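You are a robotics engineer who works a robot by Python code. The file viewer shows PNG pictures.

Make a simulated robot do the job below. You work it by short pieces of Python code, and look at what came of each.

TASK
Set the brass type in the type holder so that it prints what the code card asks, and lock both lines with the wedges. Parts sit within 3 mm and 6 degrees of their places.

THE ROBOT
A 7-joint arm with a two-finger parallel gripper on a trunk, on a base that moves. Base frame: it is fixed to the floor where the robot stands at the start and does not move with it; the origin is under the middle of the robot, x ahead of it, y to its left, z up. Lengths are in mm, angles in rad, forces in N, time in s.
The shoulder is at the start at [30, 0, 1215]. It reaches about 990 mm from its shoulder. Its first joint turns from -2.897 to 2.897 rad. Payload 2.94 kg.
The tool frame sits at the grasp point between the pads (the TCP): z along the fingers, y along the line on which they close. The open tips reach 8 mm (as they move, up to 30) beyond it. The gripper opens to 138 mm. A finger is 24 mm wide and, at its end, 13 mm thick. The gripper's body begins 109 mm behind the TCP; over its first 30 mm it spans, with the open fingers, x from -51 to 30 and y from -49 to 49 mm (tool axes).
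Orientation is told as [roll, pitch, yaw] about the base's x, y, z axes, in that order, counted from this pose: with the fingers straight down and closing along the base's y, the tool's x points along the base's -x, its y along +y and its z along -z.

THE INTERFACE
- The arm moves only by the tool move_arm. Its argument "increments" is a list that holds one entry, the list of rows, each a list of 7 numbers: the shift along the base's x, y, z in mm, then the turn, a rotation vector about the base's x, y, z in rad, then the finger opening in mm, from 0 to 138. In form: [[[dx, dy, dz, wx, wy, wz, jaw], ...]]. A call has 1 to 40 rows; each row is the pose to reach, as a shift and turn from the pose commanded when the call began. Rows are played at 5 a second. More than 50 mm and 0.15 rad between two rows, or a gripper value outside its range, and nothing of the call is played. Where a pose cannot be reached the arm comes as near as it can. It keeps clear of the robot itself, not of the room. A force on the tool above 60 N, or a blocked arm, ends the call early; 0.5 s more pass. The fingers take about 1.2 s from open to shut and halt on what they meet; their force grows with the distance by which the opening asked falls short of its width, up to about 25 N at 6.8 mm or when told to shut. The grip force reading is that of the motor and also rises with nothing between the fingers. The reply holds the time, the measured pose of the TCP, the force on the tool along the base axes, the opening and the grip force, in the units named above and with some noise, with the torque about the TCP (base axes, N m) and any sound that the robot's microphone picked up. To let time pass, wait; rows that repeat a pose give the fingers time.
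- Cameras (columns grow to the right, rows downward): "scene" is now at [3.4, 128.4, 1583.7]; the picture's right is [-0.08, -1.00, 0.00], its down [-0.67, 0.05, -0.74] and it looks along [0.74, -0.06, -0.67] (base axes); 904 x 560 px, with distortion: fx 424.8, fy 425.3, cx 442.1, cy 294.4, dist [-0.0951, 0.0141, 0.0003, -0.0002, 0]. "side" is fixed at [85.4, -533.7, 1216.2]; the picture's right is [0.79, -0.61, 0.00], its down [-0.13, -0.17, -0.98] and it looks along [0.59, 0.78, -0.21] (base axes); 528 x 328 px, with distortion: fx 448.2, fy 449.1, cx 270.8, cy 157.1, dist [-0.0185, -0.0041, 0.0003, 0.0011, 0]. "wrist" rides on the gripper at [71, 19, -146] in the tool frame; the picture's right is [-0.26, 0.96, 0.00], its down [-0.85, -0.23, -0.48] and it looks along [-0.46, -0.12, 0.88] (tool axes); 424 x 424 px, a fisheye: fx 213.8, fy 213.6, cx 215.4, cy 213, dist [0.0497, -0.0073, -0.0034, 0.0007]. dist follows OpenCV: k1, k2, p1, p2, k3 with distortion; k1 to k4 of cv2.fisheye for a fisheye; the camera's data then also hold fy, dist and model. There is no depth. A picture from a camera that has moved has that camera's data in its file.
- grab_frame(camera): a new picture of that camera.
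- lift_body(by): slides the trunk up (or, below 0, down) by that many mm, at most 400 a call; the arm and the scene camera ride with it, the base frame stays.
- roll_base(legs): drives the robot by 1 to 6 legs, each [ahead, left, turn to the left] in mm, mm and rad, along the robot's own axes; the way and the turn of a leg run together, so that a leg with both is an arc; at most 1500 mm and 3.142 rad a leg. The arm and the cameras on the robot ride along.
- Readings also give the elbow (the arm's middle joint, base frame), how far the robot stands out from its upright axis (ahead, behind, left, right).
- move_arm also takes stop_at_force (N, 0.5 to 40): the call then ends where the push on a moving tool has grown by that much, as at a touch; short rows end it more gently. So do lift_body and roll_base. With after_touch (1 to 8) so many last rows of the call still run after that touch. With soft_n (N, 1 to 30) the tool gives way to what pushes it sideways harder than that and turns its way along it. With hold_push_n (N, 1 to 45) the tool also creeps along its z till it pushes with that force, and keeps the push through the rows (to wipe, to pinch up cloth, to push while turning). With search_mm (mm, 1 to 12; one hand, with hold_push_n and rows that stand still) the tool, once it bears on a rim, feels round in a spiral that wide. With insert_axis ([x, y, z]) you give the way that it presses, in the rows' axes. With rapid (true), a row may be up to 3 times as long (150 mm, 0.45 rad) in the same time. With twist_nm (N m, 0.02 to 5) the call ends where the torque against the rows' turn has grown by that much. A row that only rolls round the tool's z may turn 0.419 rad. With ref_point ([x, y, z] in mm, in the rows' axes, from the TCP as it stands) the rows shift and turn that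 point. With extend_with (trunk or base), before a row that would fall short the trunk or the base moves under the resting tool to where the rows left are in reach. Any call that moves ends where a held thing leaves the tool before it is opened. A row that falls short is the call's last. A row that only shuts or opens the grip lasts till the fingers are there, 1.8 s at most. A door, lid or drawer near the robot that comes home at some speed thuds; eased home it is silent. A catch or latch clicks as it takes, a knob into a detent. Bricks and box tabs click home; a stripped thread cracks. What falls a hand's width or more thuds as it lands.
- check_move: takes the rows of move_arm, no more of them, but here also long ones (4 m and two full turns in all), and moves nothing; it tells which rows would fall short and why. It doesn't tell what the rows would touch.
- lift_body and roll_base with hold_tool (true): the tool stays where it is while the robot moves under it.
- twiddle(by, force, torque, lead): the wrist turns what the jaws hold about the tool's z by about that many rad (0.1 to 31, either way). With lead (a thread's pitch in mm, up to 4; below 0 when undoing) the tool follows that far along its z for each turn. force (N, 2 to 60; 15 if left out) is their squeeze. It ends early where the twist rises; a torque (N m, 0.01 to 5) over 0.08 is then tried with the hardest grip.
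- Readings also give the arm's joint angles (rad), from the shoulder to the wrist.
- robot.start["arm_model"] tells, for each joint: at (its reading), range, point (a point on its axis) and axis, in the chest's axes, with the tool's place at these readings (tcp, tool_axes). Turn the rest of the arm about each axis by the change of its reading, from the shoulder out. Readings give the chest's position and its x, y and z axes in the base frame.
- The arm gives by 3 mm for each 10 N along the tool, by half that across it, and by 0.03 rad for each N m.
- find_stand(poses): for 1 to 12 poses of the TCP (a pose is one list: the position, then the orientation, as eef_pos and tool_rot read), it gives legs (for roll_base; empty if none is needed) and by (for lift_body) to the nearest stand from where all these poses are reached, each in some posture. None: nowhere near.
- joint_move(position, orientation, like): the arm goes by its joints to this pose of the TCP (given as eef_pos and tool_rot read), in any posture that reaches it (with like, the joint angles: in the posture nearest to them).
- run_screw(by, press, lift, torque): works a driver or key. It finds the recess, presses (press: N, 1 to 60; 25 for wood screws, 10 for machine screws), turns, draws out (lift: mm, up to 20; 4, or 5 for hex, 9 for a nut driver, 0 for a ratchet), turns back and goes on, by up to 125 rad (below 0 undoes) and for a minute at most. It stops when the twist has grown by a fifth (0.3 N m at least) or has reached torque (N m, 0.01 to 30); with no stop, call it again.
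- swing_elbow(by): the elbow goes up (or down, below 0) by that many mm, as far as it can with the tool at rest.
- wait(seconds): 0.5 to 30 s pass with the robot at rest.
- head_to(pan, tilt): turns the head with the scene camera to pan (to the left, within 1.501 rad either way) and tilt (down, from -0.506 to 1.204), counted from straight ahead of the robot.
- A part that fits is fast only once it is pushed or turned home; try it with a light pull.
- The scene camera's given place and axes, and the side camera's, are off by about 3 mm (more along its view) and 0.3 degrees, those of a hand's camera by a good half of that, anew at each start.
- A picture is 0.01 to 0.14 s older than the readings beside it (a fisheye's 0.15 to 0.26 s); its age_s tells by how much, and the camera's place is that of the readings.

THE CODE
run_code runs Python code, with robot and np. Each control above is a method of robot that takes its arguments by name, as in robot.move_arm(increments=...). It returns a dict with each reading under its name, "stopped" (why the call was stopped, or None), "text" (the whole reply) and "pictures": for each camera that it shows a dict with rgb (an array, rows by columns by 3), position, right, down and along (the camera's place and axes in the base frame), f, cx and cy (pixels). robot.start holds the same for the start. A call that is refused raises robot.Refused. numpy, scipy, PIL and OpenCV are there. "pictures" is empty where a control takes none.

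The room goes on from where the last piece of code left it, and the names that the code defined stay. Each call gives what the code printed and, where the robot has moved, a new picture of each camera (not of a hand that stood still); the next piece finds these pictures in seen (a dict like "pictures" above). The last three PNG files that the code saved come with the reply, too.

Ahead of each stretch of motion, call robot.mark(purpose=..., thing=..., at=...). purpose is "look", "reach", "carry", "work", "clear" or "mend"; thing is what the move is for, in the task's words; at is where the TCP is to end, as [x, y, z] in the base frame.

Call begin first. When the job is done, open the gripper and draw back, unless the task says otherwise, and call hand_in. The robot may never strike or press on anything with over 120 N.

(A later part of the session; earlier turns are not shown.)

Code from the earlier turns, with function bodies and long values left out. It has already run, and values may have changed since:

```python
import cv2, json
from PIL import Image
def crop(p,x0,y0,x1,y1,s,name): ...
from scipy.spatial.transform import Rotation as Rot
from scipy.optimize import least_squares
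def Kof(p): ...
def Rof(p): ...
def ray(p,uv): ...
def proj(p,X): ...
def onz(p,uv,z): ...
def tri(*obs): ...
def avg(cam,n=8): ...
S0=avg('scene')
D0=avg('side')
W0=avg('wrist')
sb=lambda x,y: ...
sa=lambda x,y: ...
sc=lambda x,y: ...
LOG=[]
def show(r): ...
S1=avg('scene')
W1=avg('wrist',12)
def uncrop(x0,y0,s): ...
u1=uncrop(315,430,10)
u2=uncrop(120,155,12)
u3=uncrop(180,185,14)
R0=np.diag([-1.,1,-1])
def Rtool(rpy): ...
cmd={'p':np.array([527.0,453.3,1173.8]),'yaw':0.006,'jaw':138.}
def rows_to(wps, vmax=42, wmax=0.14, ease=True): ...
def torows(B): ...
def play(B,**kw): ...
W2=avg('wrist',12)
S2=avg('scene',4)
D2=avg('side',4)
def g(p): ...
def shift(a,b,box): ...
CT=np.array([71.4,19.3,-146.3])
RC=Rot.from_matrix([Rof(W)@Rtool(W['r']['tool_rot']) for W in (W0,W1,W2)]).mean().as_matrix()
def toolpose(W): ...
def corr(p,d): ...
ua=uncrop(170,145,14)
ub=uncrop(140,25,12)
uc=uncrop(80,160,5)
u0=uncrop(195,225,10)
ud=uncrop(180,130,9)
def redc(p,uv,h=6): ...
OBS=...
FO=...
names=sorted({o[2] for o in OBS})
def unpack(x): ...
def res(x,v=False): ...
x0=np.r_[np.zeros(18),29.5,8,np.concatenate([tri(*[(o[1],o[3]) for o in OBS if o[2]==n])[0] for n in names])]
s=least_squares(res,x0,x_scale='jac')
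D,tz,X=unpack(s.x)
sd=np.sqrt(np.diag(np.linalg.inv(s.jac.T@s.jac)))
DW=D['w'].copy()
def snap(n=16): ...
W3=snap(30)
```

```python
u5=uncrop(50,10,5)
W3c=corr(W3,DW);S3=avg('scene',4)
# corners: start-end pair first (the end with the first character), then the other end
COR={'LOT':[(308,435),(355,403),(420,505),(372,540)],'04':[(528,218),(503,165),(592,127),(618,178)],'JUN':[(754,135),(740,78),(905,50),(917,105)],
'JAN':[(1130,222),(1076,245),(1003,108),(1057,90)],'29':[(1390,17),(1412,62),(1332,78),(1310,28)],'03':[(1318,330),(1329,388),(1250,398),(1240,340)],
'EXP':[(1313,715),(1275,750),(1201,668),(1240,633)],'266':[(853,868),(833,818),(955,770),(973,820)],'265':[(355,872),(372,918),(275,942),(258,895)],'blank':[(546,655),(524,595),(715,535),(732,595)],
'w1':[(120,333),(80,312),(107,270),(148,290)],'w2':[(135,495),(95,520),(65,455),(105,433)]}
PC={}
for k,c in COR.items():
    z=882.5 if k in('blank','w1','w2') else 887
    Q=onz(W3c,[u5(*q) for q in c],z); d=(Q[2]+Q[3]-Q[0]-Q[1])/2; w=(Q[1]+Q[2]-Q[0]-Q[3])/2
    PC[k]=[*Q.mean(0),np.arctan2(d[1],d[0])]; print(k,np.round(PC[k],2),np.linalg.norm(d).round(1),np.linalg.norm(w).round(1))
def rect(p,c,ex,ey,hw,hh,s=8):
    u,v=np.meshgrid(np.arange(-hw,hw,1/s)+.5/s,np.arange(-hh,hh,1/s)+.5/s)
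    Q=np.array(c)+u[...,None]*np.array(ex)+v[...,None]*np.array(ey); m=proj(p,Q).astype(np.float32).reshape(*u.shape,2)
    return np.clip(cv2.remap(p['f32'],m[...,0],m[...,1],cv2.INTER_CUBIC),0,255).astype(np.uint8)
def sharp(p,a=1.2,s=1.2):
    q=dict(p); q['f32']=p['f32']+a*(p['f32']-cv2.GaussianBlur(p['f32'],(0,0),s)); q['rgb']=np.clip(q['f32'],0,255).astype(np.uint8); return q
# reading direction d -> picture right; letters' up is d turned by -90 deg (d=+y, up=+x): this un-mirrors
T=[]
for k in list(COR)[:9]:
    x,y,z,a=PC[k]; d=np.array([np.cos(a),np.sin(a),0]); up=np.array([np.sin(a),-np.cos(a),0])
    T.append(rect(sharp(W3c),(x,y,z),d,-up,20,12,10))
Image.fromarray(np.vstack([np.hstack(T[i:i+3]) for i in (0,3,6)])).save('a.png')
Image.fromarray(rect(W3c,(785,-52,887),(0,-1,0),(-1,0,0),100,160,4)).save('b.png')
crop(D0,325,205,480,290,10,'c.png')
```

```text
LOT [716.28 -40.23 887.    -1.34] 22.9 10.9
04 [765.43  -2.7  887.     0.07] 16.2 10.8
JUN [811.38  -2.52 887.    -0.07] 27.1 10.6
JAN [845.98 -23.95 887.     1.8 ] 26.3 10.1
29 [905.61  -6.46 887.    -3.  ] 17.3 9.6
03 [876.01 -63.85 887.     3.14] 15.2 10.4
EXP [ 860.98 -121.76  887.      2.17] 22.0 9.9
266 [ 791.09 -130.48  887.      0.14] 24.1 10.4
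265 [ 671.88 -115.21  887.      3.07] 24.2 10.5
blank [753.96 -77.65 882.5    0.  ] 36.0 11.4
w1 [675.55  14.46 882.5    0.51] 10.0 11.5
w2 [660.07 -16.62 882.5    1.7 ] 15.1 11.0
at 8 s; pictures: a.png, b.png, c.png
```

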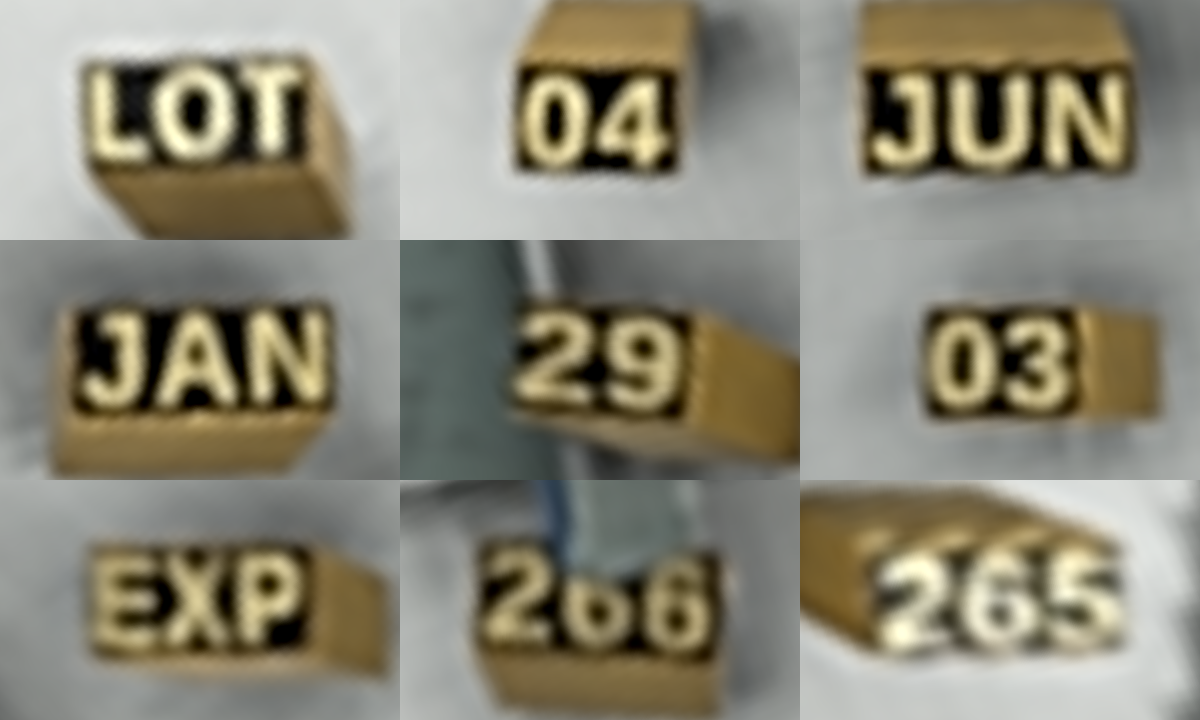

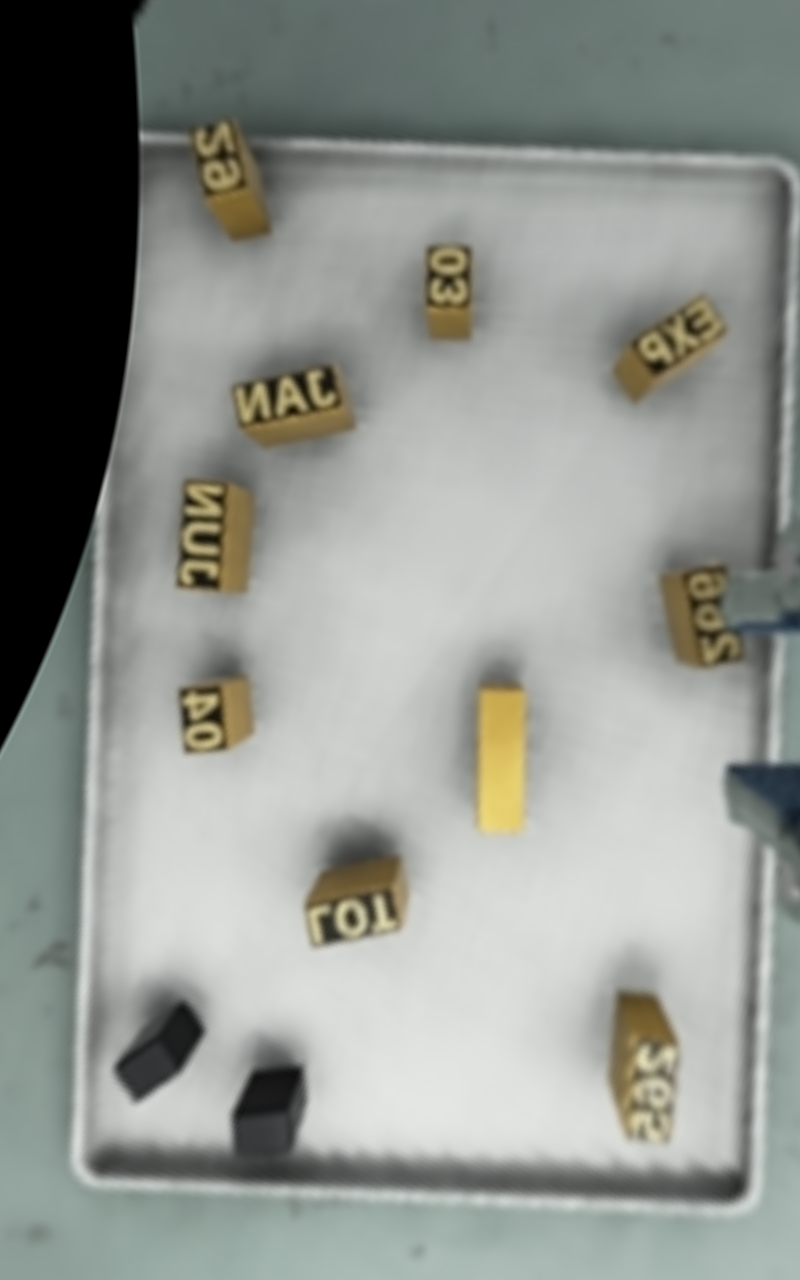

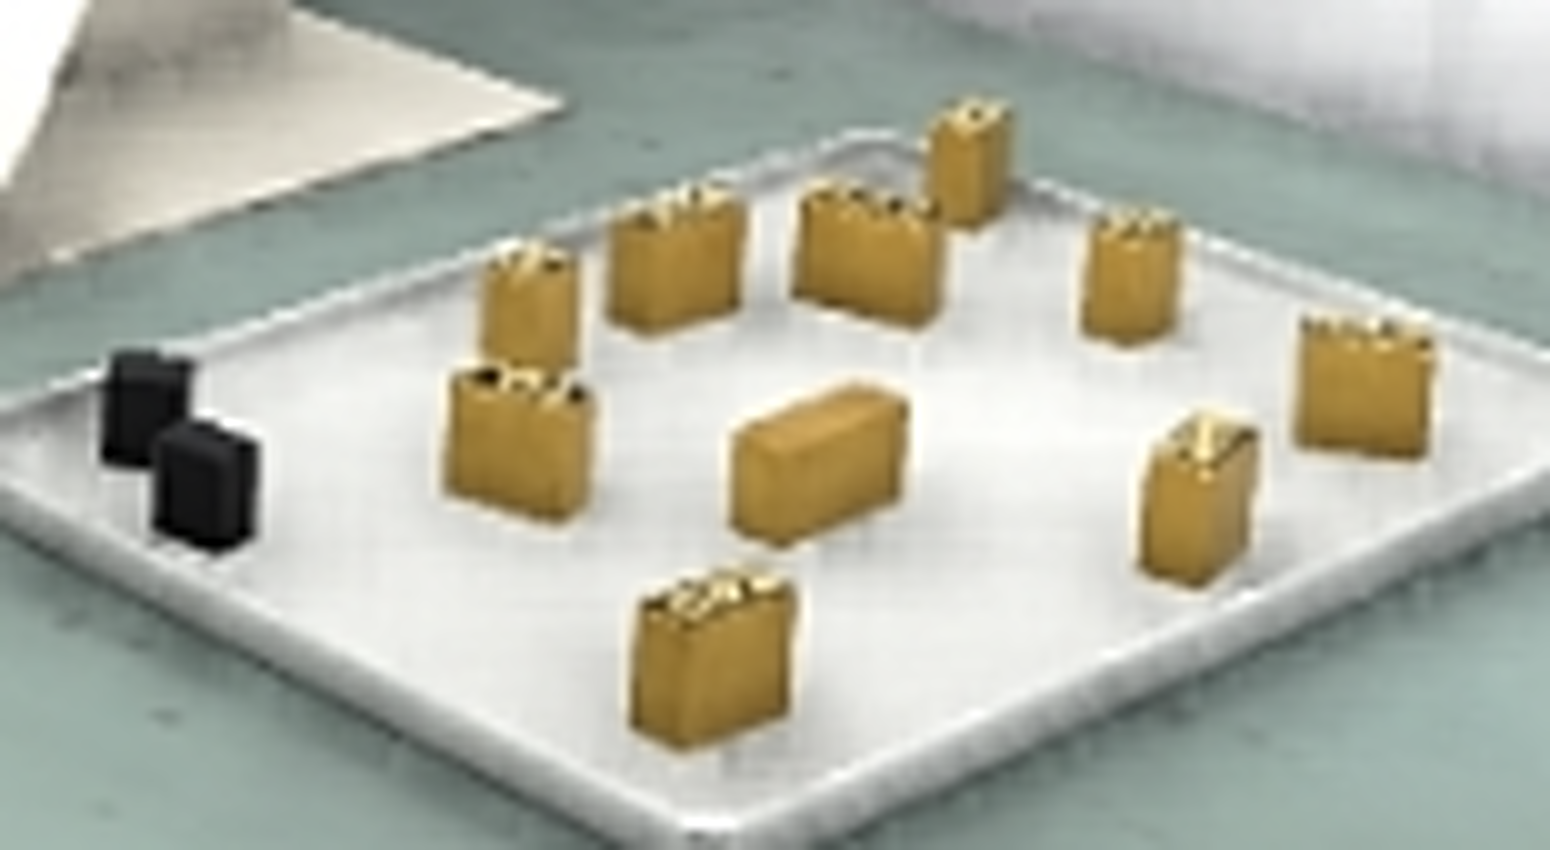

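```python
from scipy.ndimage import map_coordinates,gaussian_filter1d
from scipy.spatial import ConvexHull
SG=np.array([[i,j,k] for i in(-1,1) for j in(-1,1) for k in(0,1)],float)
def boxpts(x,y,a,L,T,z0,z1):
    c,s_=np.cos(a),np.sin(a); u=SG[:,0]*L/2; v=SG[:,1]*T/2
    return np.c_[x+c*u-s_*v,y+s_*u+c*v,z0+SG[:,2]*(z1-z0)]
def edgefind(img,q,n,h=2.5,sign=1):
    t=np.arange(-h-1,h+1.01,.1); pr=map_coordinates(img,[q[1]+t*n[1],q[0]+t*n[0]],order=1,mode='nearest')
    gr=gaussian_filter1d(pr,5,order=1)*10; gr=gr*sign if sign else abs(gr); gr[:10]=0;gr[-10:]=0; i=gr.argmax()
    if i<=10 or i>=len(t)-11: return None,0
    o=.5*(gr[i-1]-gr[i+1])/(gr[i-1]-2*gr[i]+gr[i+1]+1e-12)
    return q+(t[i]+.1*o)*n,gr[i]
def sil(p,V,h=2.5,thr=15,bgmin=120):
    img=p['f32'][...,2]; q=proj(p,V); H=ConvexHull(q).vertices; cen=q.mean(0); out=[]
    for a,b in zip(H,np.roll(H,-1)):
        L=np.linalg.norm(q[b]-q[a])
        if L<3: continue
        e=(q[b]-q[a])/L; n=np.array([e[1],-e[0]]); n*=np.sign(n@(q[a]-cen))
        for f in np.linspace(1.4/L,1-1.4/L,max(1,int(L/2))):
            m=proj(p,V[a]*(1-f)+V[b]*f)[0]; pt,gr=edgefind(img,m,n,h)
            if pt is not None and gr>thr and map_coordinates(img,[[pt[1]+2*n[1]],[pt[0]+2*n[0]]],order=1)[0]>bgmin: out.append((a,b,f,*n,*pt))
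    return np.array(out).reshape(-1,7)
def silres(p,V,E):
    if len(E)==0: return np.zeros(0)
    f=E[:,2:3]; q=proj(p,V[E[:,0].astype(int)]*(1-f)+V[E[:,1].astype(int)]*f); return ((q-E[:,5:7])*E[:,3:5]).sum(1)
K=list(COR); L0=dict(zip(K,[23,16,27,26.3,16,16,22.5,24,24,36,15,15])); PC['w1'][3]=2.2; PC['w1'][0]+=1;PC['w1'][1]-=1.5
nb=len(s.x)
y=np.r_[s.x,864,886.5,882.5,883,10.3,10.3,np.concatenate([[PC[k][0],PC[k][1],PC[k][3],L0[k]] for k in K])]
def boxes(y):
    z0,z1,zb,zw,T,Tw=y[nb:nb+6]; o={}
    for i,k in enumerate(K):
        x_,y_,a,L=y[nb+6+4*i:nb+10+4*i]; o[k]=boxpts(x_,y_,a,L,Tw if k[0]=='w' else T,z0,zw if k[0]=='w' else zb if k=='blank' else z1)
    return o
VIEWS=[('w',W3,.3),('d',D0,.5),('s',S0,.7),('s',S3,.7)]
def fitall(y,hs):
  for h in hs:
    D,_,_=unpack(y[:nb]); Bx=boxes(y); E={}
    for vi,(c,p,sg) in enumerate(VIEWS):
        pc=corr(p,D[c])
        for k in K:
            if k not in p.get('skip',()): E[vi,k]=sil(pc,Bx[k],h)
    def f(y):
        D,_,_=unpack(y[:nb]); Bx=boxes(y); pcs=[corr(p,D[c]) for c,p,sg in VIEWS]
        return np.concatenate([res(y[:nb])]+[silres(pcs[vi],Bx[k],e)/VIEWS[vi][2]/1.5 for (vi,k),e in E.items()])
    so=least_squares(f,y,x_scale='jac',loss='soft_l1',max_nfev=12); y=so.x; print(so.cost,len(so.fun))
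  D,tz,X=unpack(y[:nb]);print(D,tz,y[nb:nb+6]); [print(k,y[nb+6+4*i:nb+10+4*i].round(2)) for i,k in enumerate(K)]; print({n:X[n].round(1) for n in names[:4]})
  return y
y=fitall(y,(3,2,1.5)); D,tz,X=unpack(y[:nb])
EDG=[(i,j) for i in range(8) for j in range(i) if (SG[i]!=SG[j]).sum()==1]
def over(p,Vs,x0,y0,x1,y1,s_,name,col=(255,0,0)):
    im=cv2.resize(p['rgb'][y0:y1,x0:x1],None,fx=s_,fy=s_,interpolation=cv2.INTER_CUBIC)
    for V in Vs:
        for i,j in (EDG if len(V)==8 else [(i,(i+1)%len(V)) for i in range(len(V))]):
            q=(proj(p,np.linspace(V[i],V[j],12))-[x0,y0]+.5)*s_-.5; cv2.polylines(im,[(q*16).astype(np.int32)],False,col if len(V)==8 else (0,255,255),1,cv2.LINE_AA,4)
    Image.fromarray(im).save(name)
over(corr(W3,D['w']),boxes(y).values(),50,5,350,215,5,'a.png');over(corr(D0,D['d']),boxes(y).values(),325,205,480,290,10,'b.png')
```

```text
168.74955121668728 993
120.38959985339926 1051
112.98470404281602 1050
{'w': array([ 1.6469, -1.5684,  1.9384,  0.0006, -0.0002, -0.0003]), 's': array([ 2.2006, -1.0542,  3.4524,  0.0011, -0.0048, -0.0041]), 'd': array([-0.9152,  2.7875,  1.7769,  0.0011, -0.0056,  0.0013])} {'c': np.float64(29.45290716158353), 'o': np.float64(7.849975024082649)} [862.0456 884.5978 881.9682 881.0503  11.782   10.7129]
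LOT [714.41 -39.45  -1.38  23.31]
04 [764.45  -1.72   0.1   16.33]
JUN [811.46  -1.46  -0.08  27.82]
JAN [846.5  -22.69   1.77  27.25]
29 [905.85  -5.62  -2.92  16.54]
03 [876.98 -63.71   3.14  16.54]
EXP [ 862.01 -122.11    2.17   23.32]
266 [ 791.03 -130.94    0.21   25.17]
265 [ 670.66 -115.74    3.06   25.74]
blank [753.47 -77.58  -0.03  36.35]
w1 [673.23  14.24   2.17  14.16]
w2 [656.9  -15.49   1.68  14.6 ]
{'1e': array([617.1, 397.2, 889.3]), '1s': array([613.8, 294. , 891. ]), '2e': array([579.1, 398.1, 889.6]), '2s': array([575.8, 295. , 890.7])}
at 8 s; pictures: a.png, b.png
```

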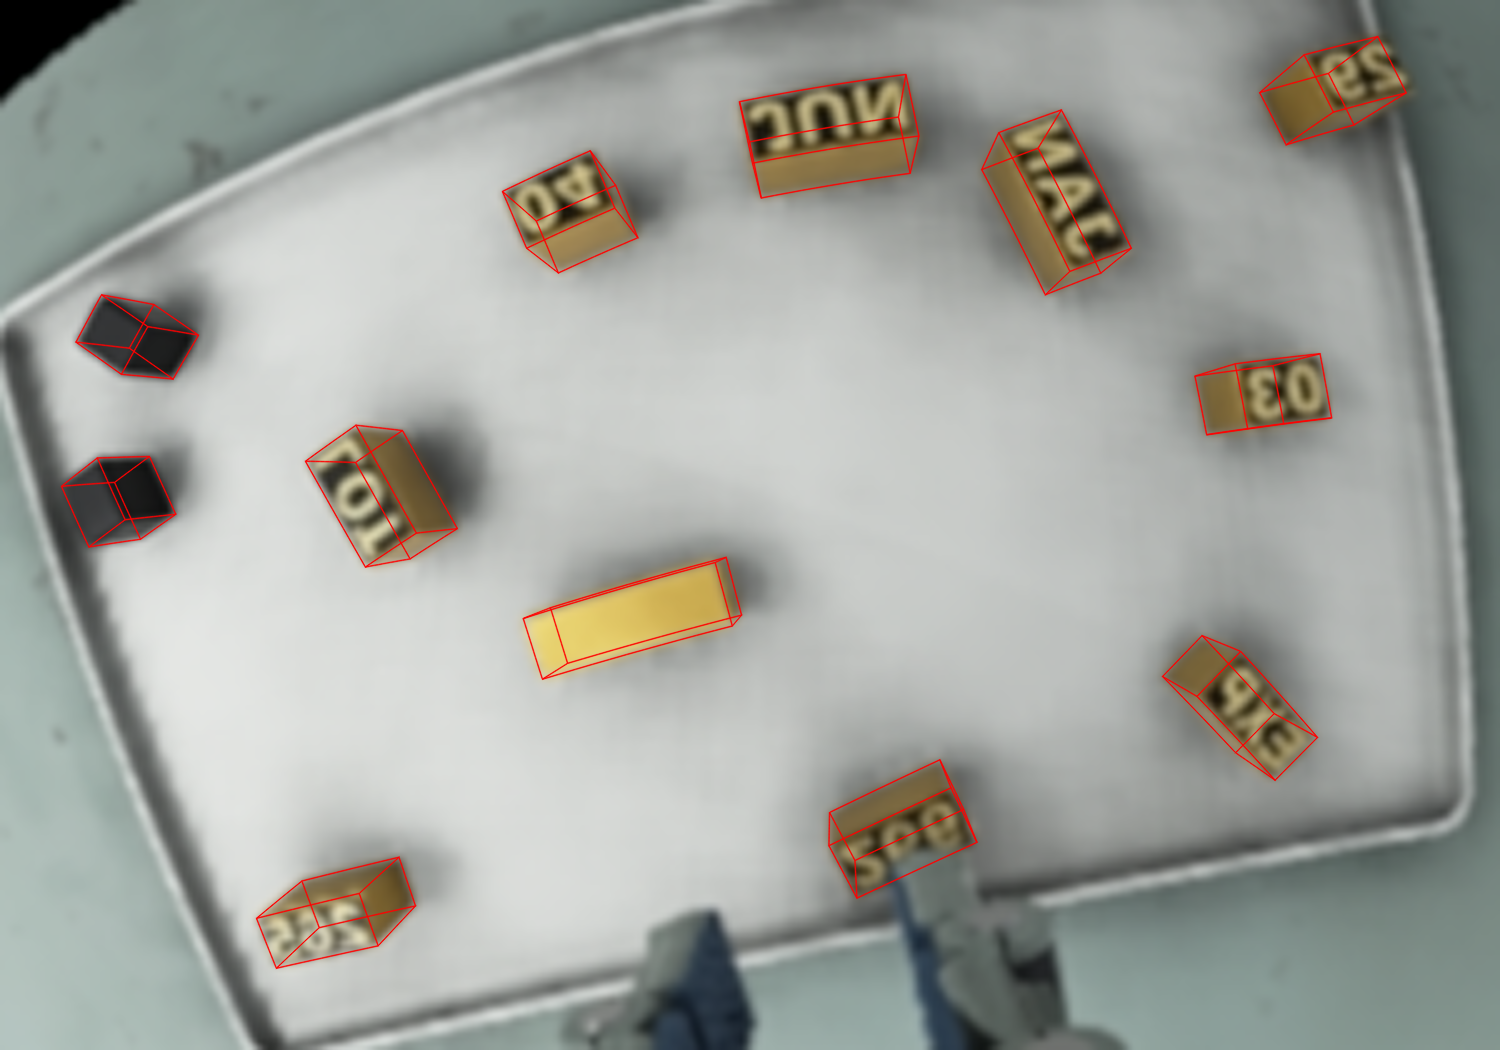

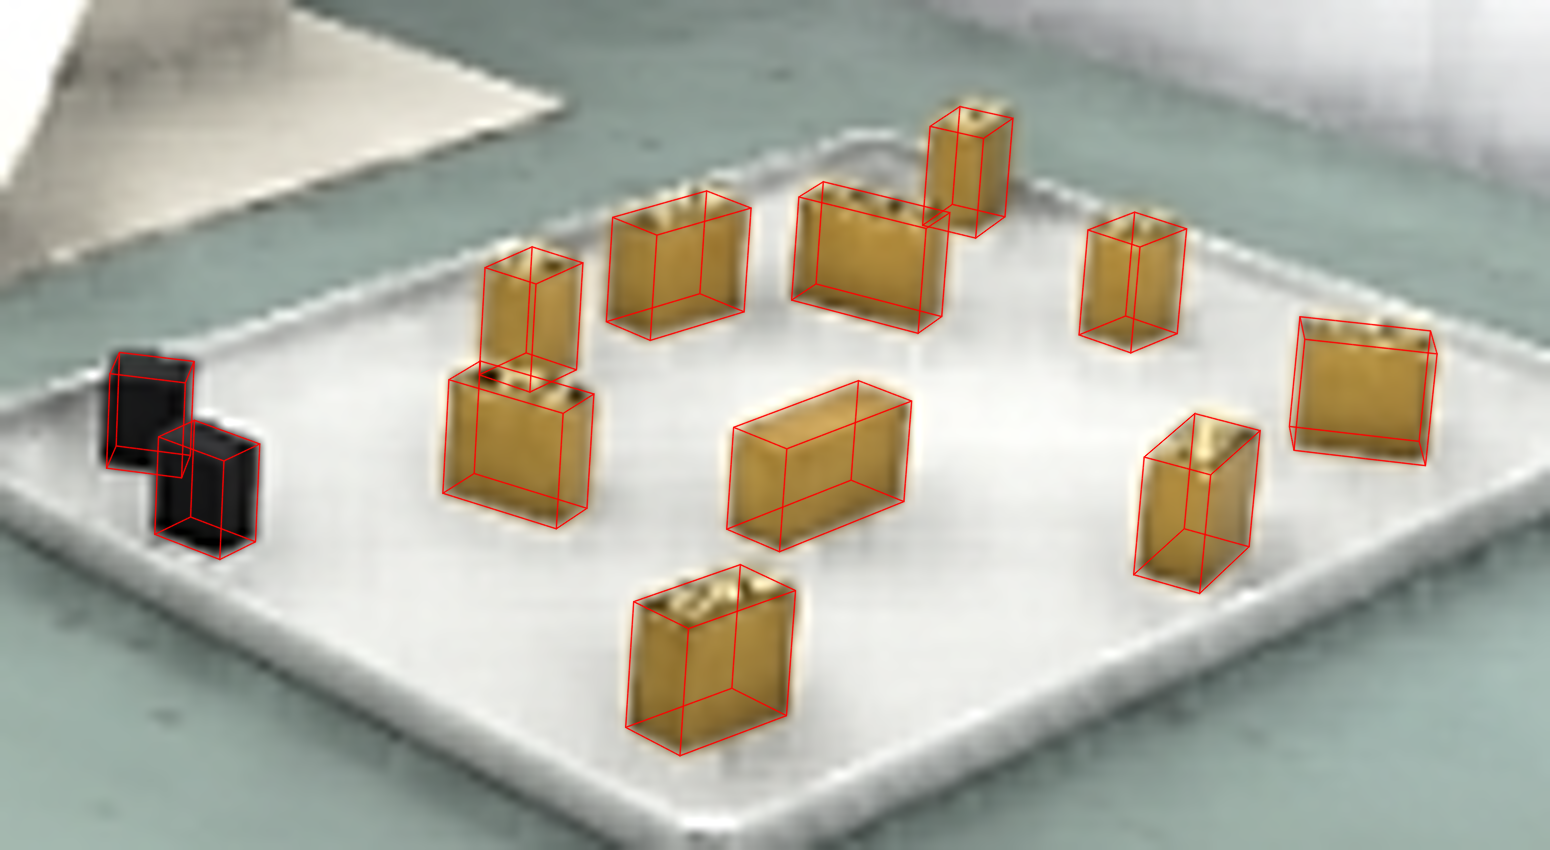

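```python
DW=D['w'].copy();DS=D['s'].copy();DD=D['d'].copy()
def piece(k): i=K.index(k); return y[nb+6+4*i:nb+10+4*i]
x_,y_,a,L=piece('LOT')
robot.mark(purpose='reach',thing='brass type LOT',at=[x_,y_,905])
r=play(rows_to([(x_-1,y_,926,a,26)]))
W4=snap(); VIEWS.append(('w',W4,.3)); W4['skip']=('w2','blank','04','JUN') if False else ()
over(corr(W4,DW),boxes(y).values(),110,60,370,300,5,'a.png')
```

```text
{'t': 9.5, 'stopped': None, 'eef_pos': [713.1, -41.1, 929.6], 'tool_rot': [0.001, 0.001, -1.38], 'contact_force': [0.1, -0.2, 0.2], 'wrist_torque': [0.04, -0.01, -0.01], 'width': 26.8, 'grip_force': 0.0}
tool [711.65 -40.41 928.14] [-0.0012 -0.003  -1.382 ] cmd {'p': array([713.4142, -39.451 , 926.    ]), 'yaw': np.float64(-1.380006341091345), 'jaw': np.float64(26.0)}
at 10 s; pictures: scene, wrist, side, a.png
```

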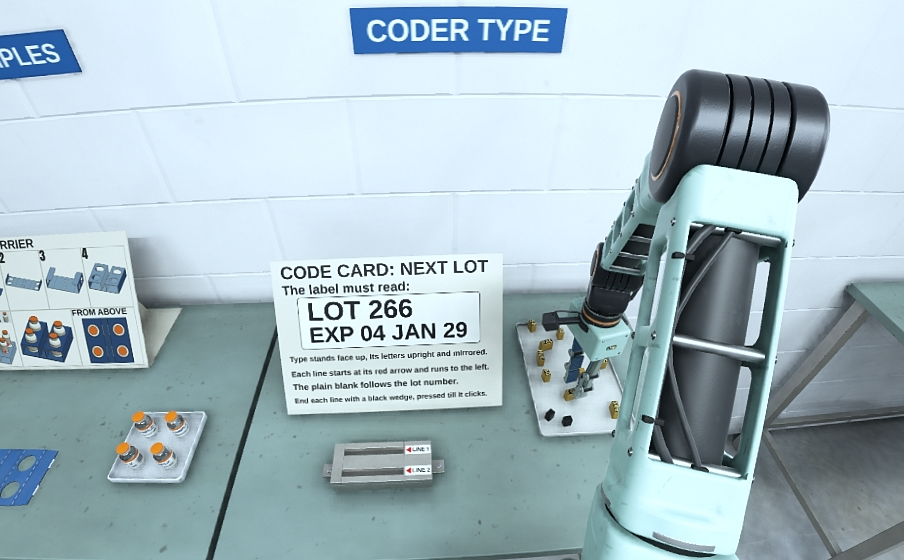

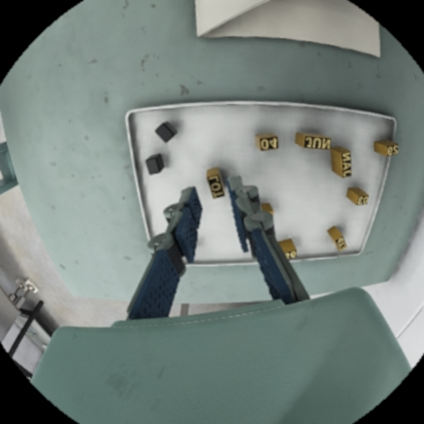

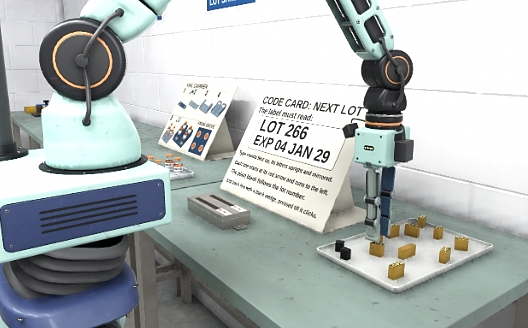

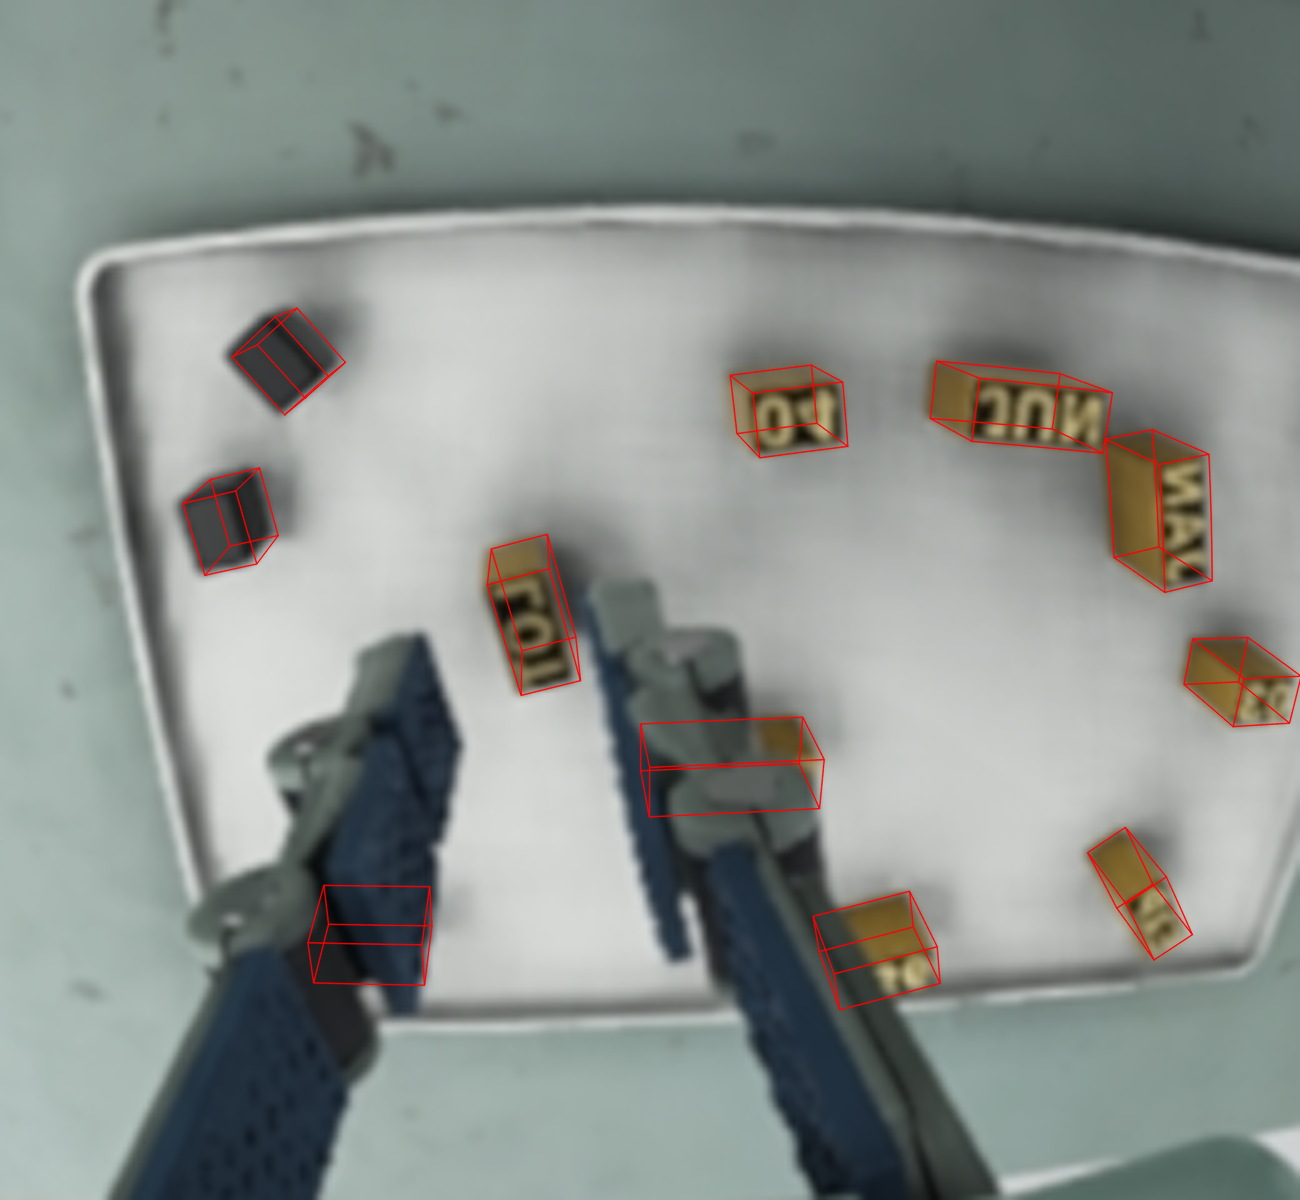

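```python
W4['skip']=('blank','265','266')
y=fitall(y,(1.5,)); D,tz,X=unpack(y[:nb]);DW=D['w'].copy();DS=D['s'].copy();DD=D['d'].copy()
x_,y_,a,L=piece('LOT')
r=play([(x_,y_,918,a,26),(x_,y_,909,a,26),(x_,y_,905,a,26)]);print(r['text'])
W5=snap();D5=avg('side',4)
over(corr(W5,DW),boxes(y).values(),160,140,280,260,8,'a.png')
over(corr(D5,DD),[boxes(y)['LOT']],350,215,410,265,14,'b.png')
```

```text
173.88158848478358 1238
{'w': array([ 1.4291, -1.4002,  1.835 , -0.0002, -0.0019,  0.003 ]), 's': array([ 3.8594, -1.8217,  3.0216,  0.0026, -0.0031, -0.0057]), 'd': array([-1.0131,  5.6286,  0.99  , -0.0013, -0.0053,  0.0006])} {'c': np.float64(29.625230260666214), 'o': np.float64(7.836353570473941)} [860.936  883.7256 881.022  880.4979  11.6846  11.0279]
LOT [713.52 -39.45  -1.38  23.44]
04 [763.79  -1.29   0.1   16.46]
JUN [811.02  -0.94  -0.08  28.08]
JAN [846.23 -22.1    1.77  27.15]
29 [905.91  -5.05  -2.94  16.36]
03 [877.02 -63.34   3.13  16.37]
EXP [ 862.26 -121.99    2.18   23.35]
266 [ 790.94 -131.07    0.21   25.19]
265 [ 669.96 -116.26    3.06   25.86]
blank [753.03 -77.69  -0.02  36.51]
w1 [671.98  14.32   2.2   14.21]
w2 [655.57 -15.52   1.68  14.59]
{'1e': array([616.8, 397.5, 889.1]), '1s': array([613.8, 294.1, 890.5]), '2e': array([578.7, 398.3, 889.5]), '2s': array([575.8, 295. , 890.3])}
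{'t': 10.4, 'stopped': None, 'eef_pos': [713.9, -41.0, 906.5], 'tool_rot': [-0.001, 0.001, -1.38], 'contact_force': [-0.5, 0.0, -0.1], 'wrist_torque': [-0.02, 0.0, -0.01], 'width': 26.8, 'grip_force': 0.1}
t: 10.4
eef_pos: [713.9, -41.0, 906.5]
tool_rot: [-0.001, 0.001, -1.38]
contact_force: [-0.5, 0.0, -0.1]
wrist_torque: [-0.02, 0.0, -0.01]
width: 26.8
grip_force: 0.1
joint angles: [0.377, 0.728, 0.007, 1.88, -0.012, 0.536, 1.028]
elbow: [520.0, 34.6, 1461.3]
joints allow a turn about the tool's z of: [2.793, -4.887]
trunk travel left (down, up): [-436.0, 18.0]
robot x, y, heading: [242.3, 130.1, 0.009]
stands out: [523.0, 283.0, 283.0, 283.0]
chest position: [242.0, 128.3, 1216.4]
chest axes: [[1.0, 0.0063, 0.0], [-0.0063, 1.0, 0.0], [0.0, 0.0, 1.0]]
head pan, tilt: [-0.079, 0.733]
tool [713.32 -40.16 906.97] [-0.0029 -0.0002 -1.3822] cmd {'p': array([713.5162, -39.4495, 905.    ]), 'yaw': np.float64(-1.3773938332504287), 'jaw': np.float64(26.0)}
at 10 s; pictures: scene, wrist, side, a.png, b.png
```

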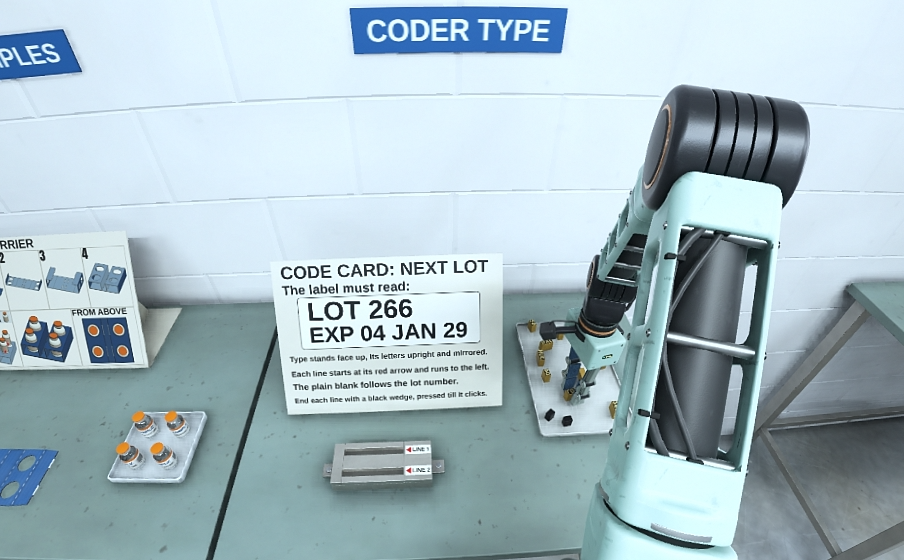

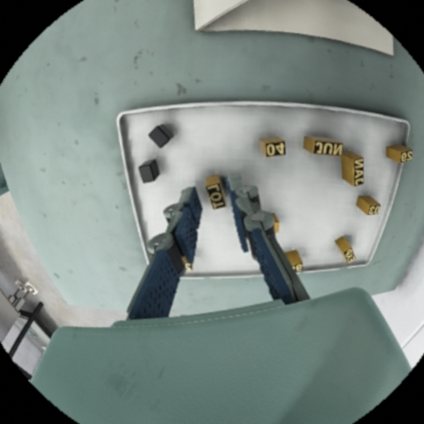

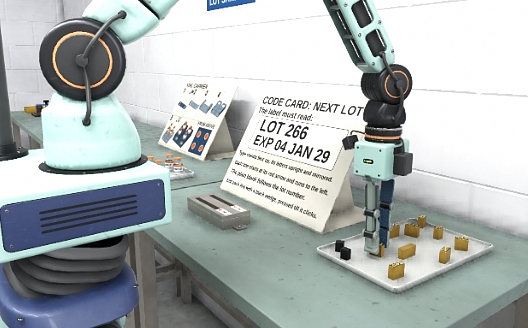

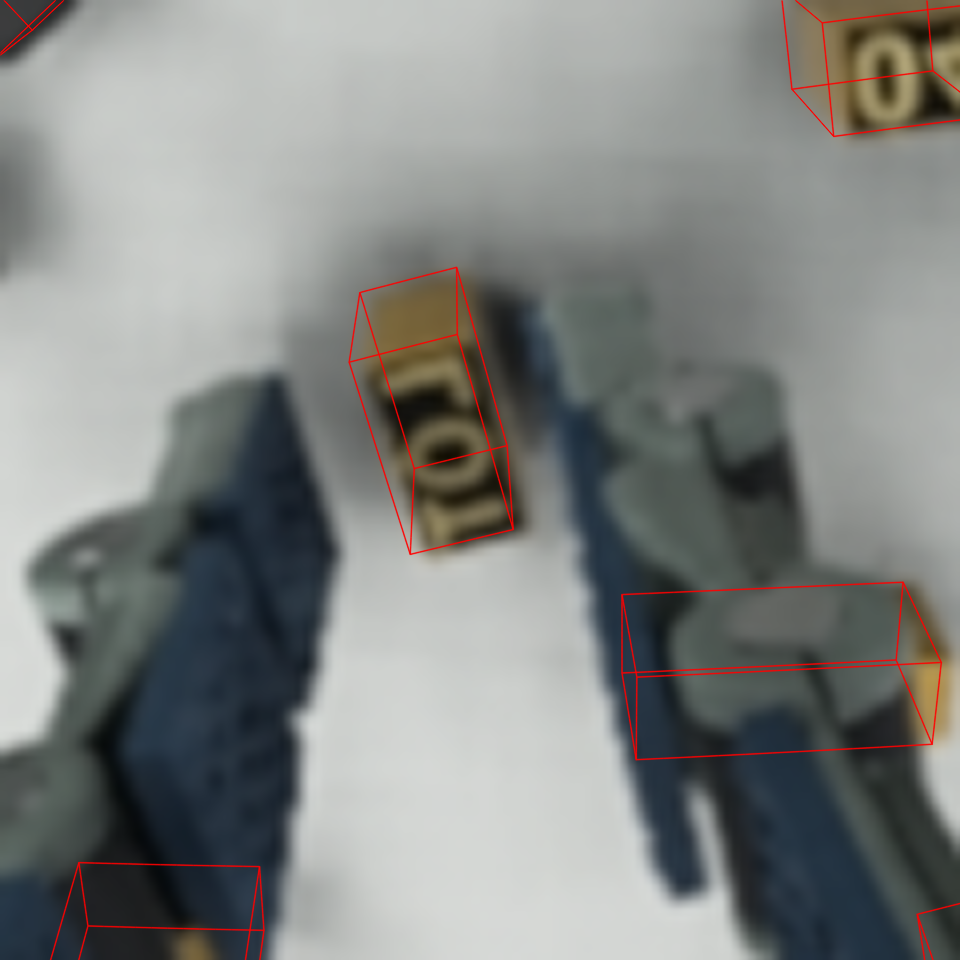

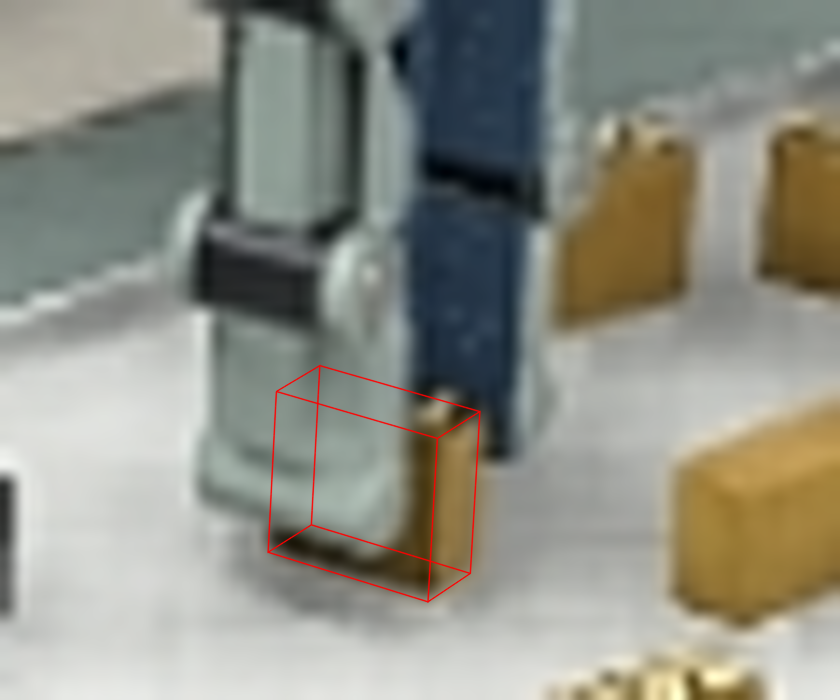

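```python
def rel(dx=0,dy=0,dz=0,da=0,jaw=None): return (*(cmd['p']+[dx,dy,dz]),cmd['yaw']+da,cmd['jaw'] if jaw is None else jaw)
r=play([rel(.7,0,-2,0,20),rel(.7,0,-2,0,0)])
W6=snap();D6=avg('side',4)
crop(W6,160,140,280,260,8,'a.png')
crop(D6,350,205,410,265,14,'b.png')
AM=robot.start['arm_model']
def fk(r):
    R=np.eye(3);t=np.zeros(3)
    for q,q0,p,ax in zip(r['joint angles'],AM['at'],AM['point'],AM['axis']):
        Rj=Rot.from_rotvec(np.array(ax)/np.linalg.norm(ax)*(q-q0)).as_matrix(); p=np.array(p); t=t+R@(p-Rj@p); R=R@Rj
    return R@np.array(AM['tcp'])+t
for r_ in LOG:
    print((Rot.from_euler('z',.0063).apply(fk(r_))+[242,128.3,1216.4]).round(1),r_['eef_pos'],r_.get('cmd'),r_['chest position'],r_['chest axes'][2])
```

```text
{'t': 11.1, 'stopped': None, 'eef_pos': [714.8, -38.8, 903.9], 'tool_rot': [0.001, 0.001, -1.38], 'contact_force': [0.1, 0.4, 0.6], 'wrist_torque': [-0.02, -0.02, 0.01], 'width': 12.0, 'grip_force': 25.0}
tool [713.39 -40.2  903.52] [-0.0004 -0.0016 -1.3812] cmd {'p': array([714.2162, -39.4495, 903.    ]), 'yaw': np.float64(-1.3773938332504287), 'jaw': np.float64(0.0)}
[ 527.3  452.6 1174.8] [527.6, 453.7, 1173.7] None [240.3, 128.5, 1214.6] [-0.0005, -0.0003, 1.0]
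[585.9 277.8 959.7] [586.1, 278.5, 958.6] (array([585., 280., 960.]), np.float64(-1.57)) [241.9, 128.3, 1216.3] [-0.0001, 0.0, 1.0]
[ 773.  -139.9  933.2] [774.1, -140.0, 931.6] (array([ 772., -140.,  933.]), np.float64(-1.57)) [242.1, 128.2, 1216.4] [0.0001, -0.0001, 1.0]
[712.7 -41.1 930. ] [713.1, -41.1, 929.6] (array([713.4142, -39.451 , 926.    ]), np.float64(-1.380006341091345)) [242.0, 128.2, 1216.4] [0.0, 0.0, 1.0]
[712.6 -40.5 906.5] [713.9, -41.0, 906.5] (array([713.5162, -39.4495, 905.    ]), np.float64(-1.3773938332504287)) [242.0, 128.3, 1216.4] [0.0, 0.0, 1.0]
[714.8 -39.7 904.9] [714.8, -38.8, 903.9] (array([714.2162, -39.4495, 903.    ]), np.float64(-1.3773938332504287)) [241.9, 128.4, 1216.4] [-0.0002, 0.0001, 1.0]
at 11 s; pictures: scene, wrist, side, a.png, b.png
```

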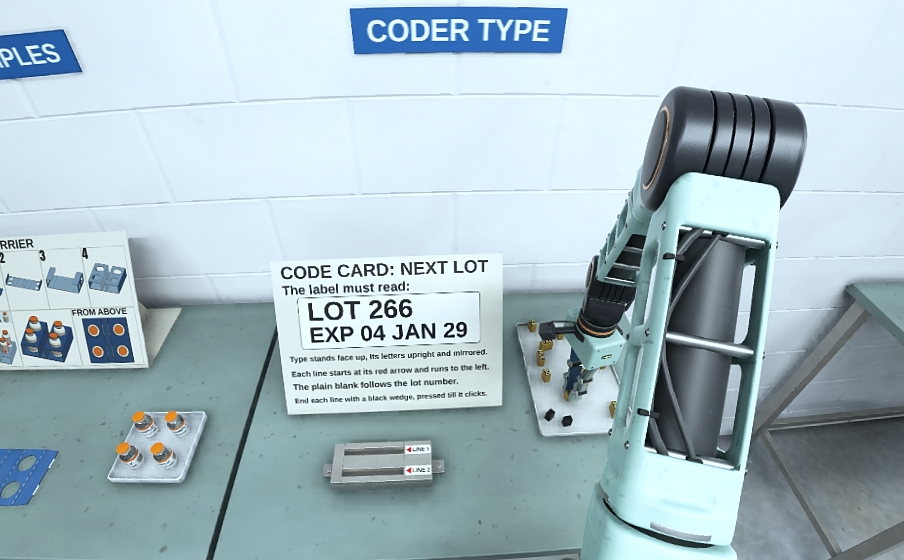

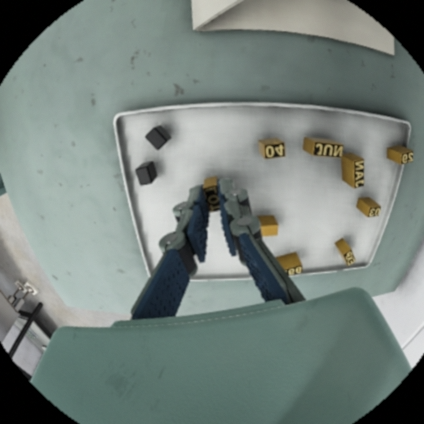

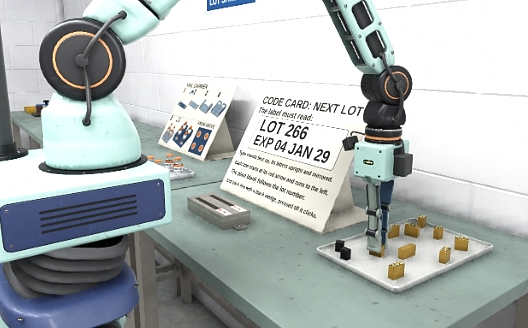

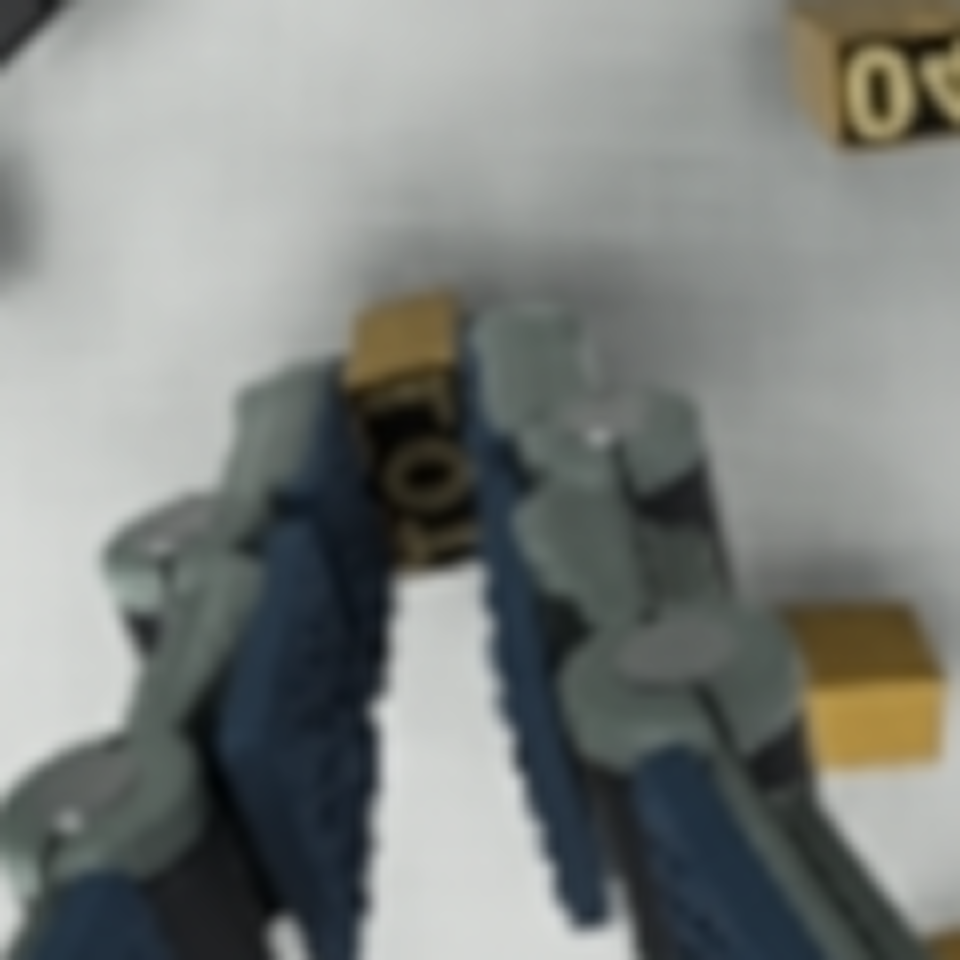

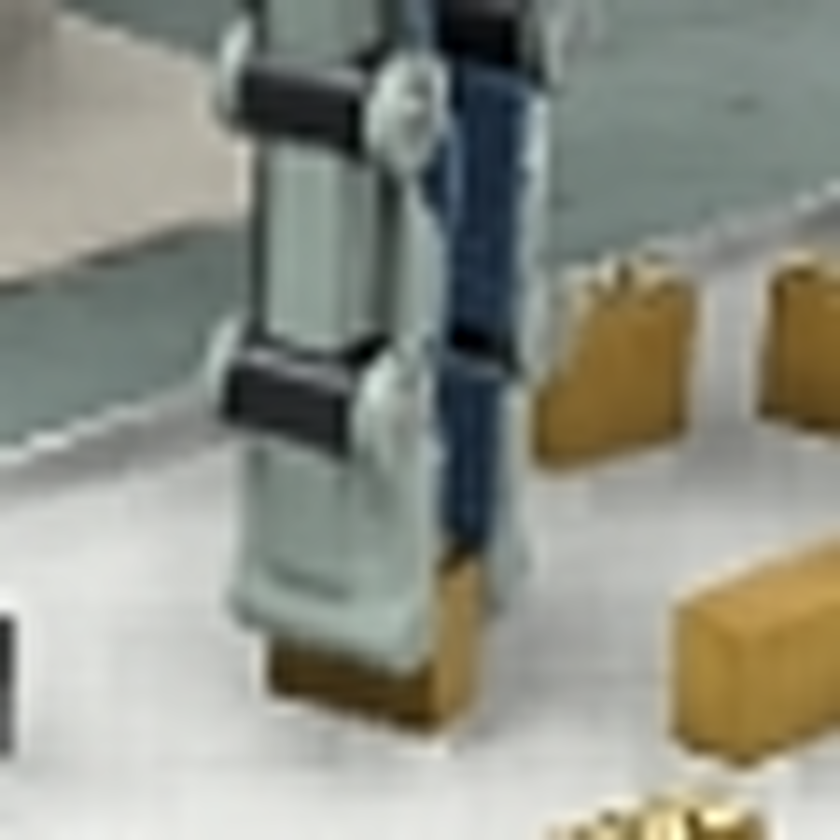

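```python
def corr2(p,d,e):  # mount offset d (camera axes), then pose noise e about the TCP (base axes)
    q=corr(p,d); t,_=toolpose(p) if p['model']=='fisheye' else (p['position'],0); Rn=Rot.from_rotvec(e[3:]).as_matrix()
    q['position']=t+e[:3]+Rn@(q['position']-t); q['right'],q['down'],q['along']=Rof(q)@Rn.T; return q
def tool2(p,e):
    t,Rt=toolpose(p); return t+e[:3],Rot.from_rotvec(e[3:]).as_matrix()@Rt
SE=np.array([.6,.6,.6,.0015,.0015,.001])
def locate_tray(W,ks):
    e=np.zeros(6);Bx=boxes(y)
    for h in (2.5,1.5):
        E={k:sil(corr2(W,DW,e),Bx[k],h) for k in ks}
        e=least_squares(lambda e:np.concatenate([silres(corr2(W,DW,e),Bx[k],E[k])/.4 for k in ks]+[e/SE]),e,x_scale=SE,loss='soft_l1').x
    return e
for W in (W4,W5,W6):
    e=locate_tray(W,['w1','w2','04','JUN','JAN','03','EXP','29']); t,Rt=tool2(W,e); print(e,t.round(2),Rot.from_matrix(Rt@R0).as_euler('xyz').round(4),W['r']['cmd'])
th=np.pi/2-0.03; eu=np.array([np.cos(th),np.sin(th),0]); ev=np.array([np.sin(th),-np.cos(th),0])
im=rect(corr(W2,DW),np.array([594.8,294.5,890])+eu*40,-eu,-ev,95,45,8); Image.fromarray(im).save('a.png')
def plot(curves,name,W_=1440,H_=520):
    c=np.full((H_,W_,3),255,np.uint8)
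    for i in range(0,W_,16): cv2.line(c,(i,0),(i,H_),(150,150,150) if (i-W_//2)%80==0 else (230,230,230),1)
    for cu,col in zip(curves,[(255,0,0),(0,150,0),(0,0,255),(0,0,0)]):
        cv2.polylines(c,[np.c_[(np.arange(len(cu))+.5)*W_/len(cu),H_-2*cu].astype(np.int32)],False,col,1,cv2.LINE_AA)
    Image.fromarray(c).save(name)
gi=im.mean(2); im2=rect(corr(S3,DS),np.array([594.8,294.5,890])+eu*40,-eu,-ev,95,45,8).mean(2)
plot([gi[:,320:560].mean(1),gi[:,560:800].mean(1),gi[:,800:1040].mean(1),im2[:,320:1040].mean(1)],'b.png')
```

```text
[ 0.2407  0.0133 -0.0183 -0.0009 -0.0003 -0.0001] [711.89 -40.4  928.12] [-0.0011 -0.004  -1.3821] (array([713.4142, -39.451 , 926.    ]), np.float64(-1.380006341091345))
[-1.5633  0.248  -0.4767 -0.0003  0.0006 -0.0006] [711.75 -39.92 906.5 ] [-0.0035 -0.0004 -1.3828] (array([713.5162, -39.4495, 905.    ]), np.float64(-1.3773938332504287))
[-0.1183  0.8664 -0.5245 -0.      0.0008 -0.0016] [713.27 -39.33 903.  ] [-0.0011 -0.0015 -1.3828] (array([714.2162, -39.4495, 903.    ]), np.float64(-1.3773938332504287))
at 11 s; pictures: a.png, b.png
```

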